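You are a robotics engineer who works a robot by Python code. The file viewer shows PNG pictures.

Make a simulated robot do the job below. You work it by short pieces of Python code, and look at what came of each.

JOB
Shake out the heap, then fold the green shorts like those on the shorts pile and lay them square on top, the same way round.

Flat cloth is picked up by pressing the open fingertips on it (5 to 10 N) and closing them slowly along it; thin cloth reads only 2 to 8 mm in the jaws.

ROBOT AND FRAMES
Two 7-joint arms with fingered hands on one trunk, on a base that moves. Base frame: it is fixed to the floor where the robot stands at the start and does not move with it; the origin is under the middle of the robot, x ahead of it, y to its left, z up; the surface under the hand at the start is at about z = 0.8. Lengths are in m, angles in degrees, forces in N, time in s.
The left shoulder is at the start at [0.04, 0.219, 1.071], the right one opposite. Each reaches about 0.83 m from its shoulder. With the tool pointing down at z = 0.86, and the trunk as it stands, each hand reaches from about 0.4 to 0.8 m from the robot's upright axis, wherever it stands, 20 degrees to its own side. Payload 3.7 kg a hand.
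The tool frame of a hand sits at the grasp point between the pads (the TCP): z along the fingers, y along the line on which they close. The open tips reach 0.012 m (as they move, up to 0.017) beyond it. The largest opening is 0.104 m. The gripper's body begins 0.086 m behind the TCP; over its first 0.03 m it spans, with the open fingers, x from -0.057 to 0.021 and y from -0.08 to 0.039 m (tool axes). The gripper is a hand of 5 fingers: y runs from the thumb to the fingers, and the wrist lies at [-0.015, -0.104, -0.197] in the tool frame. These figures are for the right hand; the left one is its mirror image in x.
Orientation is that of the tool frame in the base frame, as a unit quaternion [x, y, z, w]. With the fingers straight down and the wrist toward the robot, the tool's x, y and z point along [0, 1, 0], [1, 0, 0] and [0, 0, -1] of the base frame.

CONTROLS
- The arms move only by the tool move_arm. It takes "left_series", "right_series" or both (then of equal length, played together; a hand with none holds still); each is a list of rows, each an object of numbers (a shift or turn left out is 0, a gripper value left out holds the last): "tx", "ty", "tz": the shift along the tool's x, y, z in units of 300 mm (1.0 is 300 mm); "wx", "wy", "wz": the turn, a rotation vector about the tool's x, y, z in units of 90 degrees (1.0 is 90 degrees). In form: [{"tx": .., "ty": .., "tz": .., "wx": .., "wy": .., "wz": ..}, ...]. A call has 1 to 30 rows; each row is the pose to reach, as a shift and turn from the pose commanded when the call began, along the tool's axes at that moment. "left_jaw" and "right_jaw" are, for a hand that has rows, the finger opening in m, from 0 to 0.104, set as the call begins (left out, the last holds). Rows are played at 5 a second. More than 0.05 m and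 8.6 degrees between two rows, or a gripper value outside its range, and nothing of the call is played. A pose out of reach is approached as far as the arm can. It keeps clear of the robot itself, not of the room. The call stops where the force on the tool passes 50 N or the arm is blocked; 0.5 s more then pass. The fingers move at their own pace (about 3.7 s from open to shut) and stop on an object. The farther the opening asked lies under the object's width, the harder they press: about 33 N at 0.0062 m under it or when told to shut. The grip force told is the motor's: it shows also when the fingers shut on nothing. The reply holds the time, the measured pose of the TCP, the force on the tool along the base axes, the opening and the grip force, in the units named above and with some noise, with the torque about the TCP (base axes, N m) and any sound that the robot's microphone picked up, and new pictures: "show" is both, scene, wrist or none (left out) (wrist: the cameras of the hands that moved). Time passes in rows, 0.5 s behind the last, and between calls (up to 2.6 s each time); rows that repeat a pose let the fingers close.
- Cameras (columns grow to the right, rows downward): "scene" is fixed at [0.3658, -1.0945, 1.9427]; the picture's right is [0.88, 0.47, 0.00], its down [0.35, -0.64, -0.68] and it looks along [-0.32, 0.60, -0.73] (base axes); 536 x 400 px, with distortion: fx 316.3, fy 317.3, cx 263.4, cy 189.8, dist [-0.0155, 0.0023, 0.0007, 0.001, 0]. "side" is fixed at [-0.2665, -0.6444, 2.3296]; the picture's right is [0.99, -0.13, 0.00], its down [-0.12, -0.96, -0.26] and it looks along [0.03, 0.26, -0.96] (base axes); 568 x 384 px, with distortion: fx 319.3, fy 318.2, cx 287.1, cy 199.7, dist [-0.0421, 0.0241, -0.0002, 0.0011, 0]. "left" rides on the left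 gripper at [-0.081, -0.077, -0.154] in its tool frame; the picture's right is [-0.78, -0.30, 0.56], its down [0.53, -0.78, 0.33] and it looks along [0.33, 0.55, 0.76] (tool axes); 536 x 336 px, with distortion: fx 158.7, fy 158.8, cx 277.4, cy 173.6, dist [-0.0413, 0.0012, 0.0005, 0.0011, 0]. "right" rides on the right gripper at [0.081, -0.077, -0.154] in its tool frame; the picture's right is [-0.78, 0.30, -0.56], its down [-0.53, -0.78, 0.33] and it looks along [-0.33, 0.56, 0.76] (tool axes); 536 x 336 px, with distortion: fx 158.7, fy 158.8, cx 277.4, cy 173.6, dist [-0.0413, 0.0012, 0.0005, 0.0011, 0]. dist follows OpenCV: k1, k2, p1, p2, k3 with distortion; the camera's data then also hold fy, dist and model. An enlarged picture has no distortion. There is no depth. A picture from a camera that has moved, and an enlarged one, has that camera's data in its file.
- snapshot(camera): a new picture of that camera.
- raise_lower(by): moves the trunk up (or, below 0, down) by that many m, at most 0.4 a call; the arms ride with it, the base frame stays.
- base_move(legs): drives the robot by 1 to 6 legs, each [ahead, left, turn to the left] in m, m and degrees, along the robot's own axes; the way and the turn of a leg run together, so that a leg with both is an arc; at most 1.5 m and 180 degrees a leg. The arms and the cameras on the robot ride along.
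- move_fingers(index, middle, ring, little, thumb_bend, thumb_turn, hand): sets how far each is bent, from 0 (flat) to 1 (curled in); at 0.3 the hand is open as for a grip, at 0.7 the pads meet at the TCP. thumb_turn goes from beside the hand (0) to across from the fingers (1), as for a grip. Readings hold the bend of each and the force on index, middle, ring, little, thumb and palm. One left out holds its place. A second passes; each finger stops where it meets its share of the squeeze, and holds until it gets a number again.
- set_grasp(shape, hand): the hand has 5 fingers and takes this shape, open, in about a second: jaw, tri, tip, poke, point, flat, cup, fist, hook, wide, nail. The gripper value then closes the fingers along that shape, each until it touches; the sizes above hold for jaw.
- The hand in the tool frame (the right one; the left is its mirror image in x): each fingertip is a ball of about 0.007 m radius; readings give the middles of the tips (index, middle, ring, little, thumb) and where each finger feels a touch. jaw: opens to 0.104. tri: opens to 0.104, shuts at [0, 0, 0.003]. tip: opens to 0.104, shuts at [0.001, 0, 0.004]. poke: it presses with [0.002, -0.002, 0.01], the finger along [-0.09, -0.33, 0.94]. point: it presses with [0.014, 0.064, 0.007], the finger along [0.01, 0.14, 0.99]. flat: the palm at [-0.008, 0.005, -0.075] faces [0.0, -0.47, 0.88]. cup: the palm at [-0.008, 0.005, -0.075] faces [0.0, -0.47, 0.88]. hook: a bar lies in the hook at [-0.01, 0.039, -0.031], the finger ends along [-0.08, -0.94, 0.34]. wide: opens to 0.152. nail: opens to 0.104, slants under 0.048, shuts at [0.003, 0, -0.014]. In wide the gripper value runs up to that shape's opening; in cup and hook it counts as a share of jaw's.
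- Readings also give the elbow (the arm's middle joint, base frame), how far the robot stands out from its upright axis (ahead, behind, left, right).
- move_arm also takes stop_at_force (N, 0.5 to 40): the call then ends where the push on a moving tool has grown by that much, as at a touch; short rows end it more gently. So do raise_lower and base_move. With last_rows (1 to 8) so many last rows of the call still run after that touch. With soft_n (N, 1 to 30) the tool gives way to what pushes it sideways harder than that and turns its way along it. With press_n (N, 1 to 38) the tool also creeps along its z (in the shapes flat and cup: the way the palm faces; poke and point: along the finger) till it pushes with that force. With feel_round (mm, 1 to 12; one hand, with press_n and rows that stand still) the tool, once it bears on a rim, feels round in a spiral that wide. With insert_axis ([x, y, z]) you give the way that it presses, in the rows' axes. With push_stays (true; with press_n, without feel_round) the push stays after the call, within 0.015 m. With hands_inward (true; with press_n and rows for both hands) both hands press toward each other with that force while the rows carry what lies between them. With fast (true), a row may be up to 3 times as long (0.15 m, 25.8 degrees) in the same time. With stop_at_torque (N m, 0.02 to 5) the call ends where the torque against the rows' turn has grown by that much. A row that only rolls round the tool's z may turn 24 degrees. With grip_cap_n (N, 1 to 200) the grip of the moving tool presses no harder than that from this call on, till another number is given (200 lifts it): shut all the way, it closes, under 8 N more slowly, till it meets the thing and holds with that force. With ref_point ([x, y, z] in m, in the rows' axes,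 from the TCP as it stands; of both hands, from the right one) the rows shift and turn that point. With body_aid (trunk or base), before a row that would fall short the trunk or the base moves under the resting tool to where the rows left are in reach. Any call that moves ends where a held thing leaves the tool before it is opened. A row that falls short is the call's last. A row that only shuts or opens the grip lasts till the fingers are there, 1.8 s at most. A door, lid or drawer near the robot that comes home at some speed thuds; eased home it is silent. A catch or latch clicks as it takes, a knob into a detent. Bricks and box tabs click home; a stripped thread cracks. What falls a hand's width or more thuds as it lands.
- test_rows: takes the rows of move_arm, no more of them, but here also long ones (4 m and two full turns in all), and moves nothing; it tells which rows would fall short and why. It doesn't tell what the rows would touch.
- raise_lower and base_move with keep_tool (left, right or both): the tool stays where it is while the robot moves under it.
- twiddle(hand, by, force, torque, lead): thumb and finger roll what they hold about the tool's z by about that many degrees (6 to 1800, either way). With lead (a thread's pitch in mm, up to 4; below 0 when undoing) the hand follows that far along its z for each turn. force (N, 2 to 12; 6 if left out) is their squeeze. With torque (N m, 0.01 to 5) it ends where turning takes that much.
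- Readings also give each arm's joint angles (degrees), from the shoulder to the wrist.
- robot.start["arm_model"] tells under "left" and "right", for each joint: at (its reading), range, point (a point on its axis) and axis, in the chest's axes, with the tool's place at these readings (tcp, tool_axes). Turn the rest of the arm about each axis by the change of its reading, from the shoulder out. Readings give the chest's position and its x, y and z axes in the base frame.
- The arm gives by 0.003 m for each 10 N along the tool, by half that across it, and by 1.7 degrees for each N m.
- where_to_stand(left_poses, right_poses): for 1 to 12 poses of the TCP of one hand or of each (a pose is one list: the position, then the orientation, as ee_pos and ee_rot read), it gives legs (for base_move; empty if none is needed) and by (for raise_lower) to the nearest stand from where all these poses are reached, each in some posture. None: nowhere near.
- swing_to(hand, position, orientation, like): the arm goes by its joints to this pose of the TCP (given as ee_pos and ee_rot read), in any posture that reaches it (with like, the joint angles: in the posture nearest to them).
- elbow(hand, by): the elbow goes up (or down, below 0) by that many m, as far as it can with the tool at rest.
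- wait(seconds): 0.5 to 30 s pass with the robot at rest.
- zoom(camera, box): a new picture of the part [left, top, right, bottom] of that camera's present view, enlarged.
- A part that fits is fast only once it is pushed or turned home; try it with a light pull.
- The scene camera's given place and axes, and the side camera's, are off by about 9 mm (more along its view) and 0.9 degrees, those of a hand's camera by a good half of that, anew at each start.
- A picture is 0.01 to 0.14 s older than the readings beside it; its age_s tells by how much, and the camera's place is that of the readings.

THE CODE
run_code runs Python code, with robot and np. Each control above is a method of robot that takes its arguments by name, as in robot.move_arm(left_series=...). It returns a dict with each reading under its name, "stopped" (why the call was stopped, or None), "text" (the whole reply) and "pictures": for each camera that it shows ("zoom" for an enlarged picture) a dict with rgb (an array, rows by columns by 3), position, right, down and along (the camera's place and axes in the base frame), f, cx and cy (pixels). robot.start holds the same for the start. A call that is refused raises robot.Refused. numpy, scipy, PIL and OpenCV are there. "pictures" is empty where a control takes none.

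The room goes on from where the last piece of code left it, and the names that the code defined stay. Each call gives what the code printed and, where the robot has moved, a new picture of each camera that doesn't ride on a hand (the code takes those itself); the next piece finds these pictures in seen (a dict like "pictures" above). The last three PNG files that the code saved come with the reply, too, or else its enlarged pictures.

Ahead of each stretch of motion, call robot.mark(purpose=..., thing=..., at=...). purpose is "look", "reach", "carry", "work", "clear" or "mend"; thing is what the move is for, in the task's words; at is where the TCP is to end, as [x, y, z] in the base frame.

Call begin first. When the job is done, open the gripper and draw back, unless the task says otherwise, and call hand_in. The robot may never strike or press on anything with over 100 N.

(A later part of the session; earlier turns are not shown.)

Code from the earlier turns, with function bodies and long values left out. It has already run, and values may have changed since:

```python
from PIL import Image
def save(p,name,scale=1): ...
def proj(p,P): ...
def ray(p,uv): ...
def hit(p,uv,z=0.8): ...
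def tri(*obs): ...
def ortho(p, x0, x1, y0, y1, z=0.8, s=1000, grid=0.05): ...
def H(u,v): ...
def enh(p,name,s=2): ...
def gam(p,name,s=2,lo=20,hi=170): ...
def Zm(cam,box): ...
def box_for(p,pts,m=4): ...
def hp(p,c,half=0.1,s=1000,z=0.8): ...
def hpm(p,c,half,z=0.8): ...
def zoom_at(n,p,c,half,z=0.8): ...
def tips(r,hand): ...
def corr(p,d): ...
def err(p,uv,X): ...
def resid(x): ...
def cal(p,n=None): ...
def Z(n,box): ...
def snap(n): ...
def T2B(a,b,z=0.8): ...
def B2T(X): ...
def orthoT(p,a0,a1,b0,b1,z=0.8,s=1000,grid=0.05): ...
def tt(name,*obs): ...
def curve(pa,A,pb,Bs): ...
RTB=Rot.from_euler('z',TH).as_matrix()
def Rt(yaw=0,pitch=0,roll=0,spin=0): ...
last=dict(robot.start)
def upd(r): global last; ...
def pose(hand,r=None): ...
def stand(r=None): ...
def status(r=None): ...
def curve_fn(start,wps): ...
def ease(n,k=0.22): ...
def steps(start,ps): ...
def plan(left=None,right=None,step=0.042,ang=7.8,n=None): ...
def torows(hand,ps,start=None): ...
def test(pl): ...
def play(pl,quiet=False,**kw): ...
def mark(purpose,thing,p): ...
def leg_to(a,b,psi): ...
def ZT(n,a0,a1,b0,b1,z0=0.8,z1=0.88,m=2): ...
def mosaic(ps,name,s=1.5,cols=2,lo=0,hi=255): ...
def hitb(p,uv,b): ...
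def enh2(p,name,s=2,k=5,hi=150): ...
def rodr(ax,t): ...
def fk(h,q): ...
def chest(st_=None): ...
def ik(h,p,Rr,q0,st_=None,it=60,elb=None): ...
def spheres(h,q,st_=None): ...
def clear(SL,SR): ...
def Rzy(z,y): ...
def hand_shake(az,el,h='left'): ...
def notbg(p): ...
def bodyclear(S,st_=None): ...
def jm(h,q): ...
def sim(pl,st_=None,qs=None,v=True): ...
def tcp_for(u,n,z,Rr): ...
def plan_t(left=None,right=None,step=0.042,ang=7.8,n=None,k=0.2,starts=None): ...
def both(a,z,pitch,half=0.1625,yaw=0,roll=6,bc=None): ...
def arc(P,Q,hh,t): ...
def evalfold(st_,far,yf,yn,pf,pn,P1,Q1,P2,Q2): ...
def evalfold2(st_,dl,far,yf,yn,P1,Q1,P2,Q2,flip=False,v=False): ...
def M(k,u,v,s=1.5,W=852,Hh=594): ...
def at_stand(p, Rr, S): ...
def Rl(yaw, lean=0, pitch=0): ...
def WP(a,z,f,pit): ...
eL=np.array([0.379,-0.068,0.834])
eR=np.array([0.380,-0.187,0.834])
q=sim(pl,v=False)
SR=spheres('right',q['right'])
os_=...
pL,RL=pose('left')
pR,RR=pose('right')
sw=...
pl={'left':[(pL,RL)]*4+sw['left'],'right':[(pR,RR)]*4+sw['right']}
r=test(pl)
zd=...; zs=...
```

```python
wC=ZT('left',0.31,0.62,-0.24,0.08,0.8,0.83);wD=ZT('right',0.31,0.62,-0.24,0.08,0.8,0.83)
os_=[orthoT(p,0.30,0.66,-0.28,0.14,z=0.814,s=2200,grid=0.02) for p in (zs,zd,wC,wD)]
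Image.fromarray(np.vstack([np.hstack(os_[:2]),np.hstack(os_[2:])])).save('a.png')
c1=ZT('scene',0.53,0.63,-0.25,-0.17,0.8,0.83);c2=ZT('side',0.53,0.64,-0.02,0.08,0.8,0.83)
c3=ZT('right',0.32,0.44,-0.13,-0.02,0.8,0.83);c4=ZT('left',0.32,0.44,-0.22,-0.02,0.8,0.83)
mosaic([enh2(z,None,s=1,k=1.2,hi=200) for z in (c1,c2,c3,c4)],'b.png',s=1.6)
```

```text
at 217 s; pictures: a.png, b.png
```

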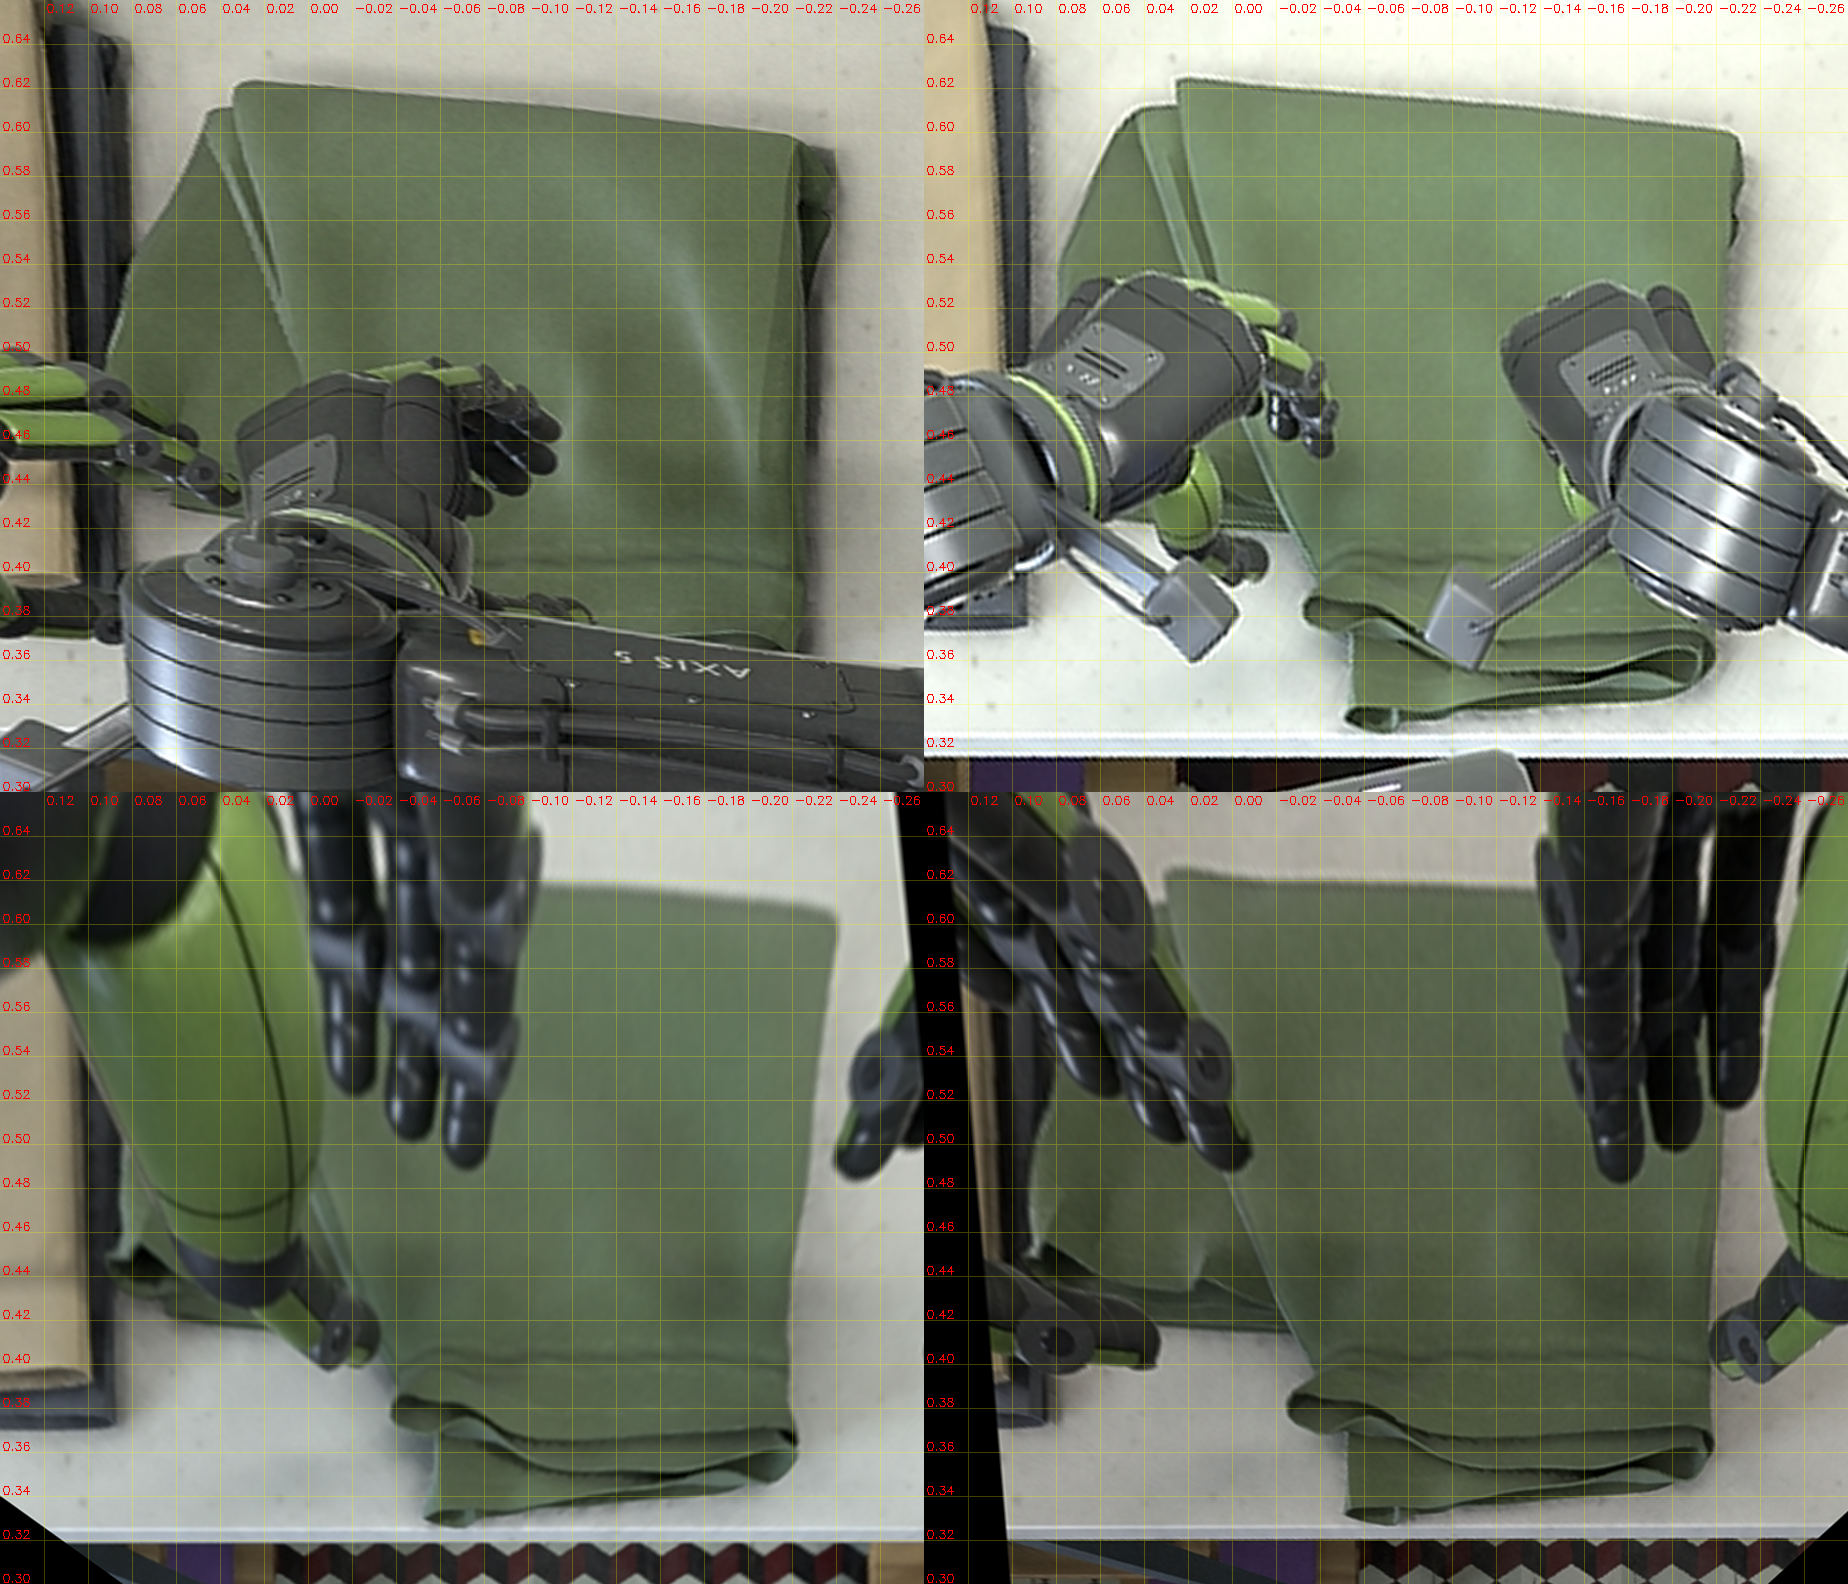

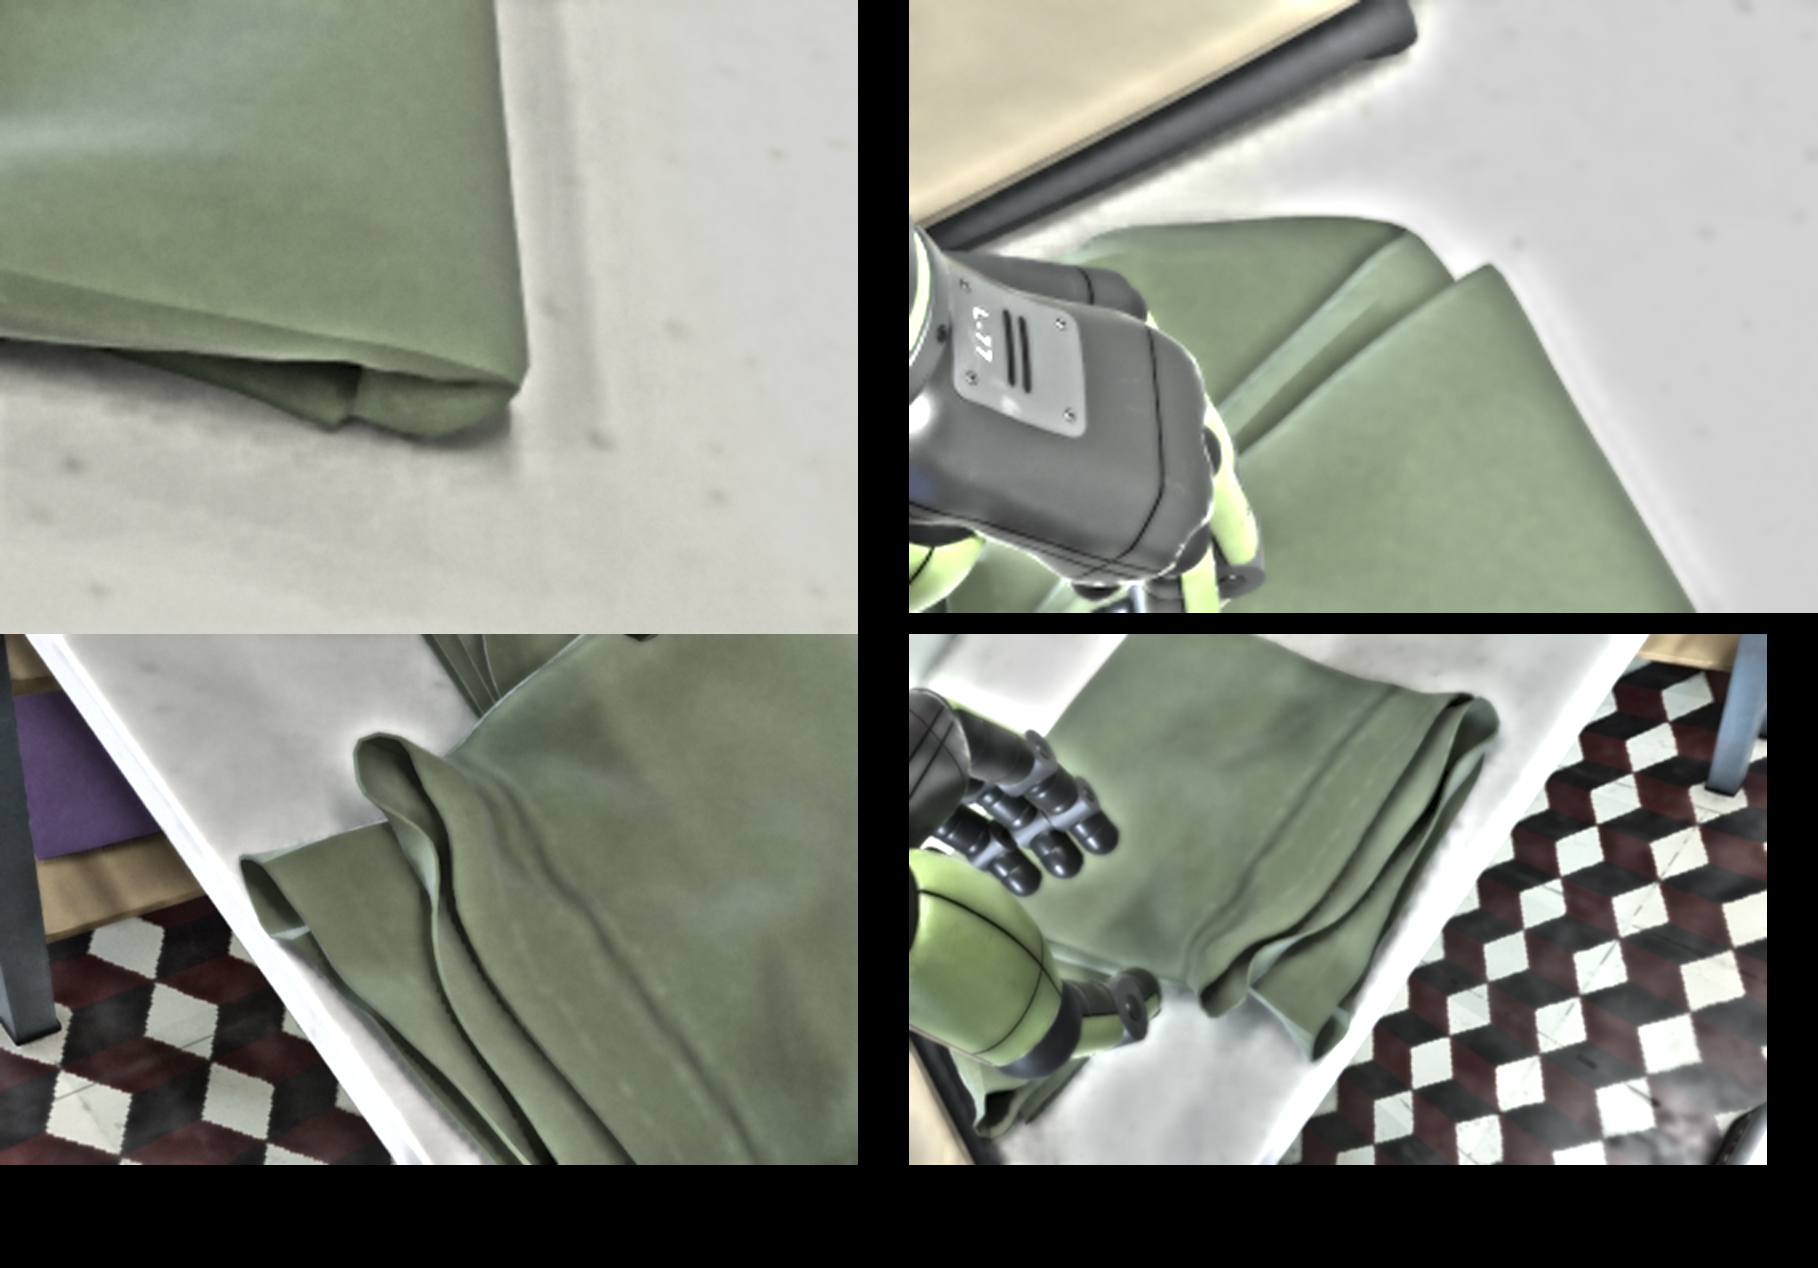

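```python
RLc=Rl(-16,-4,-5);RRc=Rl(4,4,-5)
cL=np.array([0.6015,-0.004,0.830]);cR=np.array([0.583,-0.188,0.830])
def FP(a,z,pit):
    return (np.array([a,0.330,z]),Rl(-10,-4,pit)),(np.array([a,0.145,z]),Rl(10,4,pit))
path=[(0.35,1.075,-8),(0.39,1.01,-8),(0.43,0.975,-8),(0.52,0.915,-8),(0.614,0.848,-8)]
for S in [(0.06,-0.13,17,1.049),(0.06,-0.13,17,1.13),(0.08,-0.12,20,1.13),(0.10,-0.11,22,1.13),(0.10,-0.11,22,1.18)]:
    print(S);qL=np.array([90,45,-80,110,70,-65,45.]);qR=np.array([70,10,-40,90,45,-95,20.])
    for w in path:
        L,R_=FP(*w)
        qL,e1,f1=ik('left',*L,qL,S,it=60);qR,e2,f2=ik('right',*R_,qR,S,it=60)
        SL,SR=spheres('left',qL,S),spheres('right',qR,S)
        print('  ',w,round(e1,3),round(e2,3),qL.round(),qR.round(),round(clear(SL,SR),3),round(bodyclear(SL,S),3),round(bodyclear(SR,S),3),SR[4,:3].round(2))
```

```text
(0.06, -0.13, 17, 1.049)
   (0.35, 1.075, -8) 0.0 0.0 [113.  71. -74.  94. 106. -98.   5.] [126. -12. -82.  77.  95. -97.  99.] 0.024 0.225 0.024 [ 0.37 -0.18  1.23]
   (0.39, 1.01, -8) 0.0 0.0 [107.  71. -80.  96. 103. -86.   3.] [123.  -9. -92.  82.  94. -87. 100.] 0.024 0.247 0.045 [ 0.39 -0.19  1.22]
   (0.43, 0.975, -8) 0.0 0.0 [102.  66. -82.  91. 100. -80.   2.] [118.  -7. -96.  81.  90. -83.  98.] 0.024 0.261 0.069 [ 0.41 -0.19  1.2 ]
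   (0.52, 0.915, -8) 0.0 0.0 [ 94.  52. -83.  74.  97. -72.  -4.] [106.  -5. -99.  70.  80. -78.  87.] 0.024 0.239 0.119 [ 0.44 -0.19  1.14]
   (0.614, 0.848, -8) 0.0 0.0 [ 87.  31. -80.  40.  96. -67. -19.] [ 94.  -9. -97.  47.  73. -70.  70.] 0.024 0.203 0.132 [ 0.44 -0.17  1.07]
(0.06, -0.13, 17, 1.13)
   (0.35, 1.075, -8) 0.0 0.0 [100.  78. -73. 104. 103. -87.   4.] [115. -12. -84.  87.  85. -96. 108.] 0.024 0.239 0.052 [ 0.4  -0.17  1.26]
   (0.39, 1.01, -8) 0.0 0.0 [ 93.  75. -77. 102.  98. -76.   2.] [112.  -9. -95.  89.  83. -85. 108.] 0.024 0.274 0.087 [ 0.41 -0.18  1.25]
   (0.43, 0.975, -8) 0.0 0.0 [ 88.  69. -79.  96.  95. -71.   1.] [107.  -7. -98.  86.  78. -82. 104.] 0.024 0.265 0.112 [ 0.43 -0.18  1.22]
   (0.52, 0.915, -8) 0.0 0.0 [ 83.  53. -80.  76.  92. -65.  -5.] [  96.   -5. -100.   72.   69.  -76.   91.] 0.024 0.241 0.137 [ 0.45 -0.19  1.16]
   (0.614, 0.848, -8) 0.0 0.0 [ 78.  29. -76.  37.  94. -61. -23.] [ 84. -10. -96.  45.  64. -66.  71.] 0.024 0.197 0.129 [ 0.43 -0.17  1.1 ]
(0.08, -0.12, 20, 1.13)
   (0.35, 1.075, -8) 0.0 0.0 [100.  77. -73. 107. 104. -86.   5.] [118.  -9. -85.  93.  89. -96. 114.] 0.024 0.219 0.038 [ 0.43 -0.16  1.28]
   (0.39, 1.01, -8) 0.0 0.0 [ 93.  74. -77. 105.  99. -75.   4.] [115.  -6. -96.  95.  85. -85. 114.] 0.024 0.26 0.084 [ 0.44 -0.17  1.26]
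   (0.43, 0.975, -8) 0.0 0.0 [ 89.  68. -79.  99.  95. -71.   3.] [ 110.   -4. -100.   93.   80.  -82.  110.] 0.024 0.263 0.109 [ 0.46 -0.17  1.23]
   (0.52, 0.915, -8) 0.0 0.0 [ 83.  52. -80.  79.  91. -64.  -2.] [  98.    0. -102.   82.   70.  -76.   98.] 0.024 0.238 0.145 [ 0.48 -0.19  1.17]
   (0.614, 0.848, -8) 0.0 0.0 [ 78.  30. -78.  44.  92. -60. -18.] [ 86.  -1. -99.  60.  63. -68.  81.] 0.024 0.197 0.144 [ 0.48 -0.18  1.11]
(0.1, -0.11, 22, 1.13)
   (0.35, 1.075, -8) 0.0 0.0 [101.  77. -73. 110. 105. -86.   7.] [120.  -7. -85.  98.  92. -96. 119.] 0.024 0.203 0.023 [ 0.45 -0.14  1.29]
   (0.39, 1.01, -8) 0.0 0.0 [ 93.  74. -77. 109.  99. -75.   6.] [118.  -5. -97. 101.  87. -85. 119.] 0.024 0.243 0.079 [ 0.46 -0.15  1.27]
   (0.43, 0.975, -8) 0.0 0.0 [ 89.  68. -79. 103.  95. -70.   5.] [ 112.   -2. -101.   99.   82.  -82.  116.] 0.024 0.263 0.105 [ 0.48 -0.16  1.25]
   (0.52, 0.915, -8) 0.0 0.0 [ 83.  52. -81.  84.  90. -64.   1.] [ 100.    4. -104.   90.   71.  -77.  104.] 0.024 0.239 0.149 [ 0.51 -0.18  1.18]
   (0.614, 0.848, -8) 0.0 0.0 [ 77.  31. -79.  52.  91. -60. -13.] [  88.    5. -101.   71.   62.  -70.   88.] 0.024 0.2 0.155 [ 0.51 -0.19  1.11]
(0.1, -0.11, 22, 1.18)
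   (0.35, 1.075, -8) 0.0 0.0 [ 94.  80. -74. 114. 102. -78.   5.] [112.  -8. -87. 102.  84. -97. 123.] 0.024 0.226 0.064 [ 0.46 -0.13  1.3 ]
   (0.39, 1.01, -8) 0.0 0.0 [ 86.  75. -79. 110.  95. -68.   5.] [109.  -5. -99. 103.  79. -86. 123.] 0.024 0.251 0.108 [ 0.47 -0.14  1.28]
   (0.43, 0.975, -8) 0.0 0.0 [ 82.  68. -80. 104.  91. -64.   5.] [ 104.   -2. -102.  100.   73.  -83.  119.] 0.024 0.264 0.136 [ 0.49 -0.15  1.25]
   (0.52, 0.915, -8) 0.0 0.0 [ 77.  51. -80.  83.  88. -59.  -1.] [  92.    3. -104.   89.   63.  -77.  106.] 0.024 0.237 0.153 [ 0.51 -0.18  1.19]
   (0.614, 0.848, -8) 0.0 0.0 [ 72.  29. -78.  48.  90. -56. -17.] [  81.    4. -100.   67.   56.  -67.   88.] 0.024 0.193 0.15 [ 0.51 -0.18  1.13]
at 217 s; pictures: none, as the robot has not moved
```

```python
RLc=Rl(-20,-5,-5);RRc=Rl(8,5,-5)
cL=np.array([0.603,-0.005,0.834]);cR=np.array([0.584,-0.189,0.834])
pl=plan_t(left=[(0.45,(0.51,-0.026,0.91),Rl(-24,-5,2)),(0.8,cL+[-0.002,0,0.035],RLc),(1,cL,RLc)],
          right=[(0.45,(0.50,-0.192,0.91),Rl(16,5,2)),(0.8,cR+[-0.002,0,0.035],RRc),(1,cR,RRc)],n=13)
print(steps(pose('left'),pl['left']))
r=test(pl)
if 'every row' in r['text']:
    mark('reach','green shorts: folded edge',cL)
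    play(pl,left_jaw=0.047,right_jaw=0.047)
    for h in('left','right'):print((tips(last,h)@RTB).round(3))
    wC=ZT('left',0.52,0.65,-0.24,0.06,0.8,0.83);wD=ZT('right',0.52,0.65,-0.24,0.06,0.8,0.83)
    zs=ZT('scene',0.3,0.68,-0.28,0.14,0.8,0.88)
    zd=ZT('side',0.3,0.68,-0.28,0.14,0.8,0.88)
    mosaic([wC,wD,zs,zd],'b.png',s=1.7,hi=220)
```

```text
(np.float64(0.03237956905728526), np.float64(2.070891033389878))
every row is in reach
left fingertips at the last pose, as now bent (base frame): [[0.599, 0.184, 0.83], [0.599, 0.201, 0.828], [0.601, 0.218, 0.83], [0.604, 0.234, 0.84], [0.545, 0.191, 0.835]]
right fingertips at the last pose, as now bent (base frame): [[0.635, 0.03, 0.829], [0.643, 0.015, 0.828], [0.651, 0.001, 0.83], [0.661, -0.013, 0.84], [0.589, -0.001, 0.834]]
rows 13
t 220.4 stopped None stand [-0.055 -0.189  2.8  ] chest z 1.0501
  left [ 0.604  -0.006   0.8355] z [-0.11 -0.09 -0.99] y [ 0.94 -0.34 -0.07] F [0.2 0.3 0.4] w 0.0458 g 0.2 ff [0.0, 0.0, 0.0, 0.1, 0.1, 0.0] elbow [0.26 0.17 1.03] q [84.7, 26.1, -80.7, 55.6, 84.5, -59.5, 7.8]
  right [ 0.5846 -0.1883  0.8348] z [-0.1   0.09 -0.99] y [ 0.99  0.14 -0.08] F [-0.2 -0.5 -0.4] w 0.0456 g 0.2 ff [0.0, 0.0, 0.0, 0.1, 0.0, 0.0] elbow [ 0.29 -0.41  0.93] q [65.9, 6.8, -44.6, 66.2, 33.7, -83.6, 34.7]
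["left joints allow a turn about the tool's z of: [30.0, -80.0]", "right joints allow a turn about the tool's z of: [60.0, -70.0]"]
[[ 0.629 -0.022  0.83 ]
 [ 0.636 -0.007  0.828]
 [ 0.642  0.008  0.83 ]
 [ 0.651  0.023  0.84 ]
 [ 0.575  0.004  0.834]]
[[ 0.613 -0.178  0.829]
 [ 0.616 -0.195  0.827]
 [ 0.619 -0.211  0.83 ]
 [ 0.624 -0.227  0.839]
 [ 0.554 -0.193  0.835]]
at 220 s; pictures: scene, side, b.png
```

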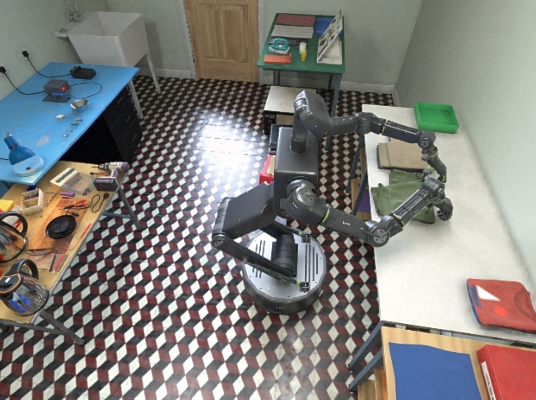

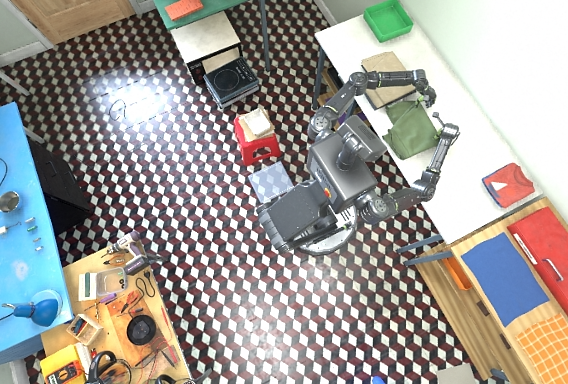

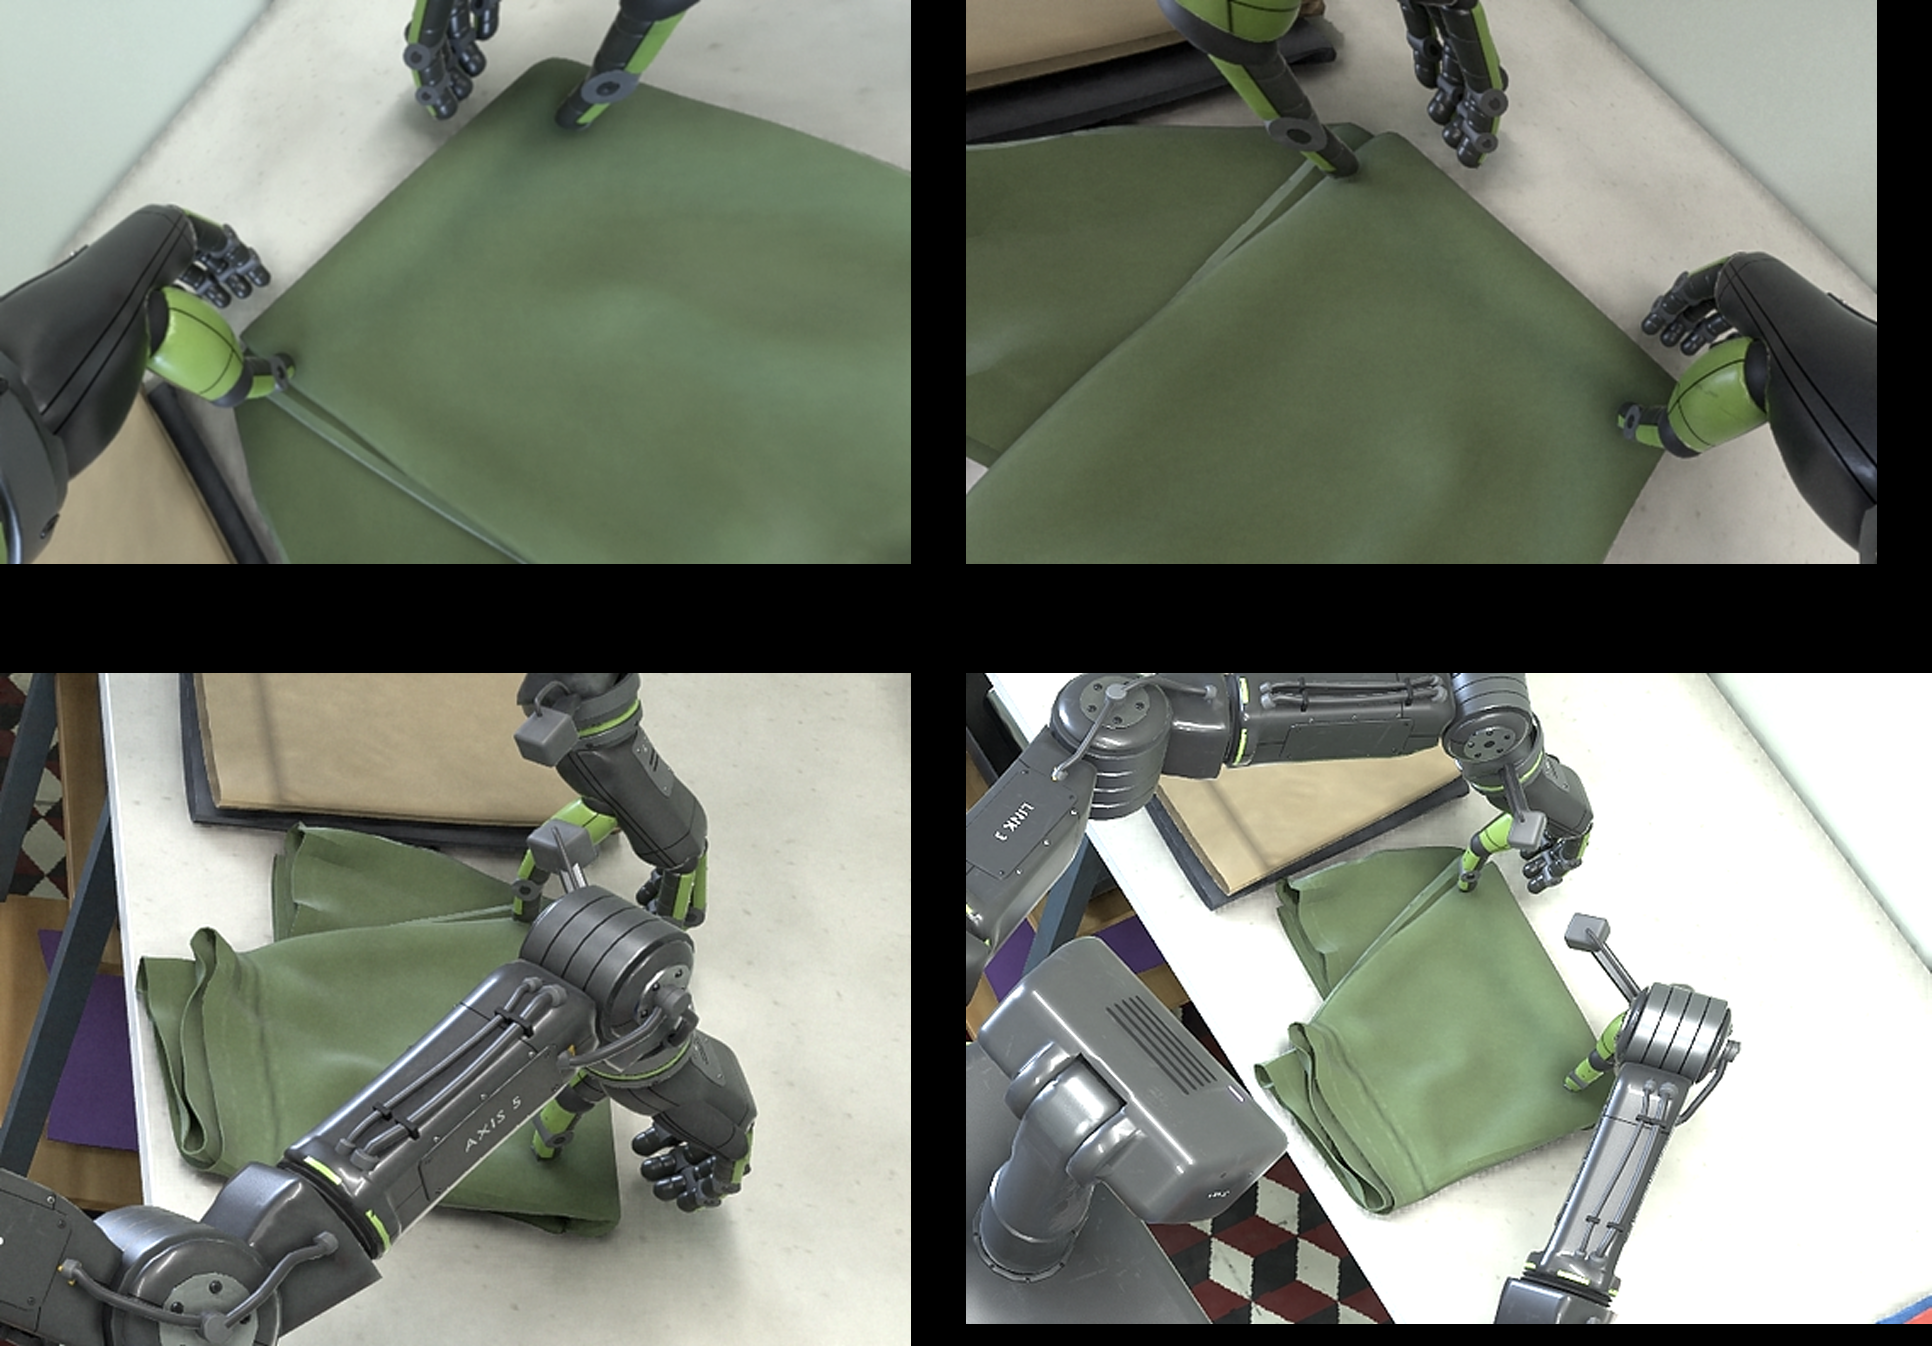

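```python
mark('work','green shorts: pinch the folded edge',(0.585,-0.008,0.813))
pL,RL=pose('left');pR,RR=pose('right')
pl={'left':[(pL+np.array([0,-0.003,-0.011])*min(1,(i+1)/3),RL) for i in range(9)],'right':[(pR+np.array([0,0,-0.011])*min(1,(i+1)/3),RR) for i in range(9)]}
play(pl,press_n=6)
for h in('left','right'):print((tips(last,h)@RTB).round(3))
pL,RL=pose('left');pR,RR=pose('right')
wC0=ZT('left',0.52,0.65,-0.24,0.06,0.8,0.83);wD0=ZT('right',0.52,0.65,-0.24,0.06,0.8,0.83)
if not last['stopped'] and max(pL[2],pR[2])<0.8175:
    d=np.array([-0.017,0.0018,0])
    pl={'left':[(pL+d*min(1,(i+1)/8),RL) for i in range(11)],'right':[(pR+d*min(1,(i+1)/8),RR) for i in range(11)]}
    play(pl,press_n=6,left_jaw=0.0,right_jaw=0.0)
wC=ZT('left',0.52,0.65,-0.24,0.06,0.8,0.83);wD=ZT('right',0.52,0.65,-0.24,0.06,0.8,0.83)
zs=ZT('scene',0.48,0.66,-0.26,0.08,0.8,0.85);zd=ZT('side',0.48,0.66,-0.26,0.08,0.8,0.85)
mosaic([wC0,wD0],'a.png',s=1.5,hi=220)
mosaic([wC,wD,zs,zd],'b.png',s=1.7,hi=220)
```

```text
rows 9
t 222.3 stopped None stand [-0.055 -0.189  2.8  ] chest z 1.0504
  left [ 0.602  -0.0094  0.8142] z [-0.11 -0.08 -0.99] y [ 0.94 -0.34 -0.07] F [1.7 1.1 5.4] w 0.0462 g 0.0 ff [0.1, 0.0, 0.0, 0.1, 0.1, 0.0] elbow [0.26 0.17 1.01] q [82.5, 25.8, -80.8, 55.5, 83.3, -57.6, 8.0]
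  right [ 0.5842 -0.1878  0.812 ] z [-0.1   0.09 -0.99] y [ 0.99  0.14 -0.08] F [ 0.5 -1.6  5.1] w 0.0478 g 0.0 ff [0.0, 0.5, 0.0, 0.0, 0.0, 0.0] elbow [ 0.28 -0.41  0.92] q [63.7, 6.8, -45.0, 65.6, 32.7, -81.1, 34.7]
["left joints allow a turn about the tool's z of: [30.0, -80.0]", "right joints allow a turn about the tool's z of: [60.0, -70.0]"]
[[ 0.627 -0.026  0.808]
 [ 0.634 -0.01   0.807]
 [ 0.64   0.005  0.809]
 [ 0.649  0.02   0.819]
 [ 0.573  0.001  0.813]]
[[ 0.612 -0.177  0.806]
 [ 0.615 -0.194  0.804]
 [ 0.618 -0.21   0.807]
 [ 0.623 -0.226  0.816]
 [ 0.553 -0.192  0.812]]
rows 11
t 225.0 stopped None stand [-0.055 -0.189  2.8  ] chest z 1.0501
  left [ 0.5851 -0.0093  0.8151] z [-0.11 -0.08 -0.99] y [ 0.94 -0.34 -0.07] F [ 1.2 -1.6  5.3] w 0.0 g 32.7 ff [0.0, 0.0, 0.0, 0.0, 0.1, 0.0] elbow [0.25 0.19 1.01] q [82.1, 29.2, -81.2, 62.6, 81.5, -57.7, 12.3]
  right [ 0.5662 -0.1843  0.8129] z [-0.1   0.09 -0.99] y [ 0.99  0.15 -0.08] F [-1.   1.1  6.4] w 0.0038 g 33.2 ff [0.0, 0.0, 0.1, 0.0, 0.0, 0.0] elbow [ 0.28 -0.42  0.91] q [61.8, 7.9, -45.2, 71.3, 32.1, -83.7, 37.0]
["left joints allow a turn about the tool's z of: [40.0, -90.0]", "right joints allow a turn about the tool's z of: [70.0, -70.0]"]
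at 225 s; pictures: scene, side, a.png, b.png
```

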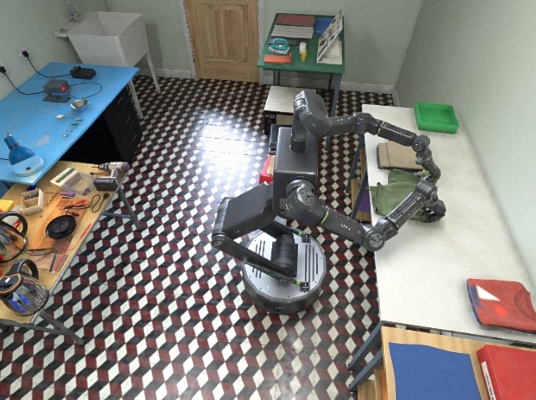

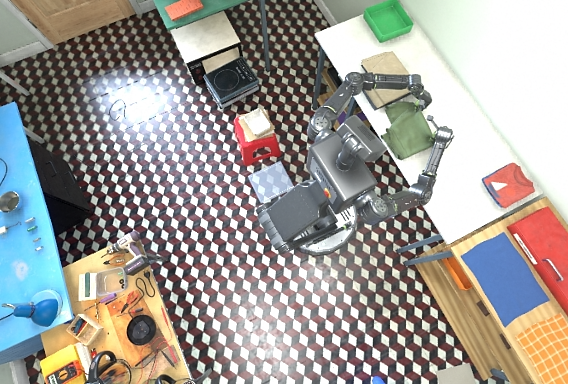

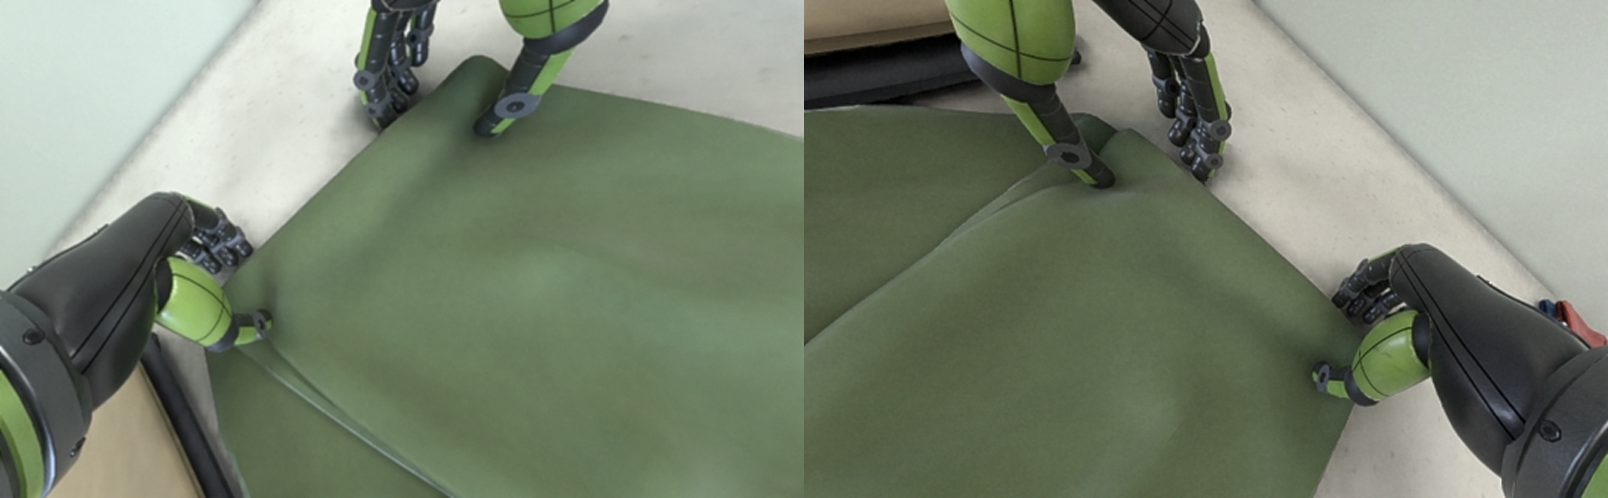

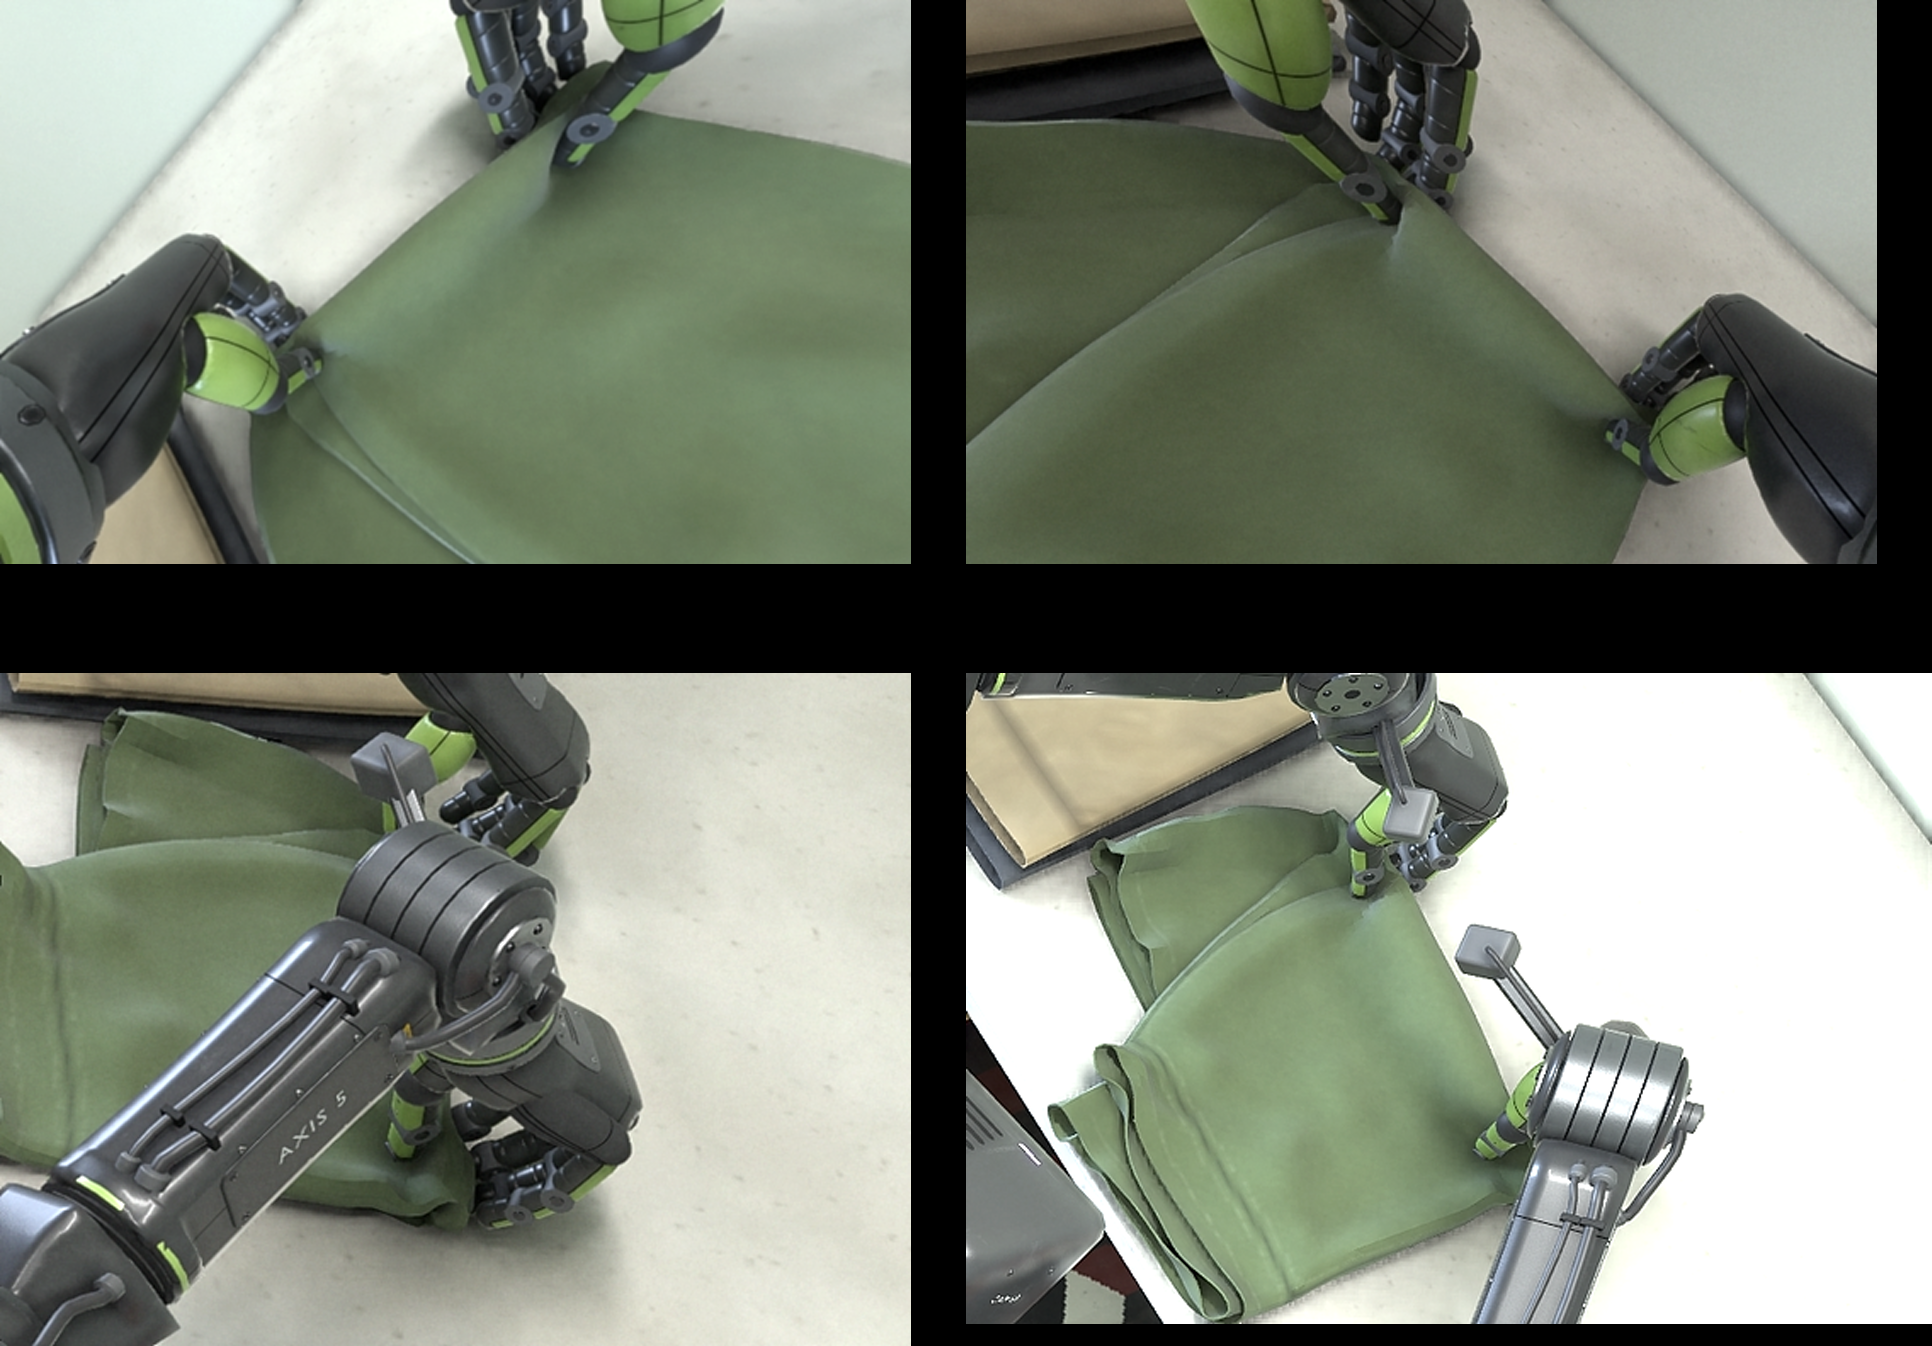

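```python
pL,RL=pose('left');pR,RR=pose('right')
print('spacing',np.linalg.norm(pL-pR), np.degrees(np.arctan2(pL[0]-pR[0],pL[1]-pR[1])))
d=np.array([-0.022,0.003,0.115])
pl=plan_t(left=[(0.4,pL+[-0.002,0,0.04],RL),(1,pL+d,RL)],right=[(0.4,pR+[-0.002,0,0.04],RR),(1,pR+d+[0,0,0.002],RR)],n=9)
r=test(pl)
if 'every row' in r['text']:
    mark('carry','folded green shorts to the shorts pile',(0.615,0.325,0.85))
    play(pl)
    zs=ZT('scene',0.3,0.68,-0.28,0.14,0.8,0.94)
    zd=ZT('side',0.3,0.68,-0.28,0.14,0.8,0.94)
    pl_=snap('left');pr_=snap('right')
    mosaic([zs,zd],'a.png',s=1.7,hi=230)
    mosaic([pl_,pr_],'c.png',s=1.8,hi=200)
```

```text
spacing 0.17598977243010458 6.195733934713241
every row is in reach
left fingertips at the last pose, as now bent (base frame): [[0.541, 0.171, 0.922], [0.538, 0.188, 0.921], [0.536, 0.206, 0.923], [0.538, 0.222, 0.934], [0.524, 0.176, 0.926]]
right fingertips at the last pose, as now bent (base frame): [[0.57, 0.011, 0.923], [0.578, -0.004, 0.921], [0.587, -0.019, 0.921], [0.595, -0.033, 0.933], [0.556, -0.002, 0.925]]
rows 9
t 227.5 stopped None stand [-0.055 -0.189  2.8  ] chest z 1.0496
  left [ 0.5637 -0.0048  0.9273] z [-0.11 -0.08 -0.99] y [ 0.94 -0.34 -0.08] F [-0.2 -0.8 -0.6] w 0.0 g 32.8 ff [0.1, 0.0, 0.1, 0.1, 0.0, 0.1] elbow [0.24 0.2  1.06] q [91.9, 32.4, -77.2, 69.3, 83.9, -70.3, 16.2]
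  right [ 0.5445 -0.1812  0.9255] z [-0.09  0.09 -0.99] y [ 0.99  0.14 -0.08] F [-0.4  0.  -1. ] w 0.0 g 32.7 ff [0.0, 0.1, 0.0, 0.0, 0.0, 0.0] elbow [ 0.3  -0.43  0.98] q [75.0, 10.1, -48.4, 76.8, 42.7, -95.1, 43.4]
["left joints allow a turn about the tool's z of: [50.0, -100.0]", "right joints allow a turn about the tool's z of: [80.0, -90.0]"]
at 229 s; pictures: scene, side, a.png, c.png
```

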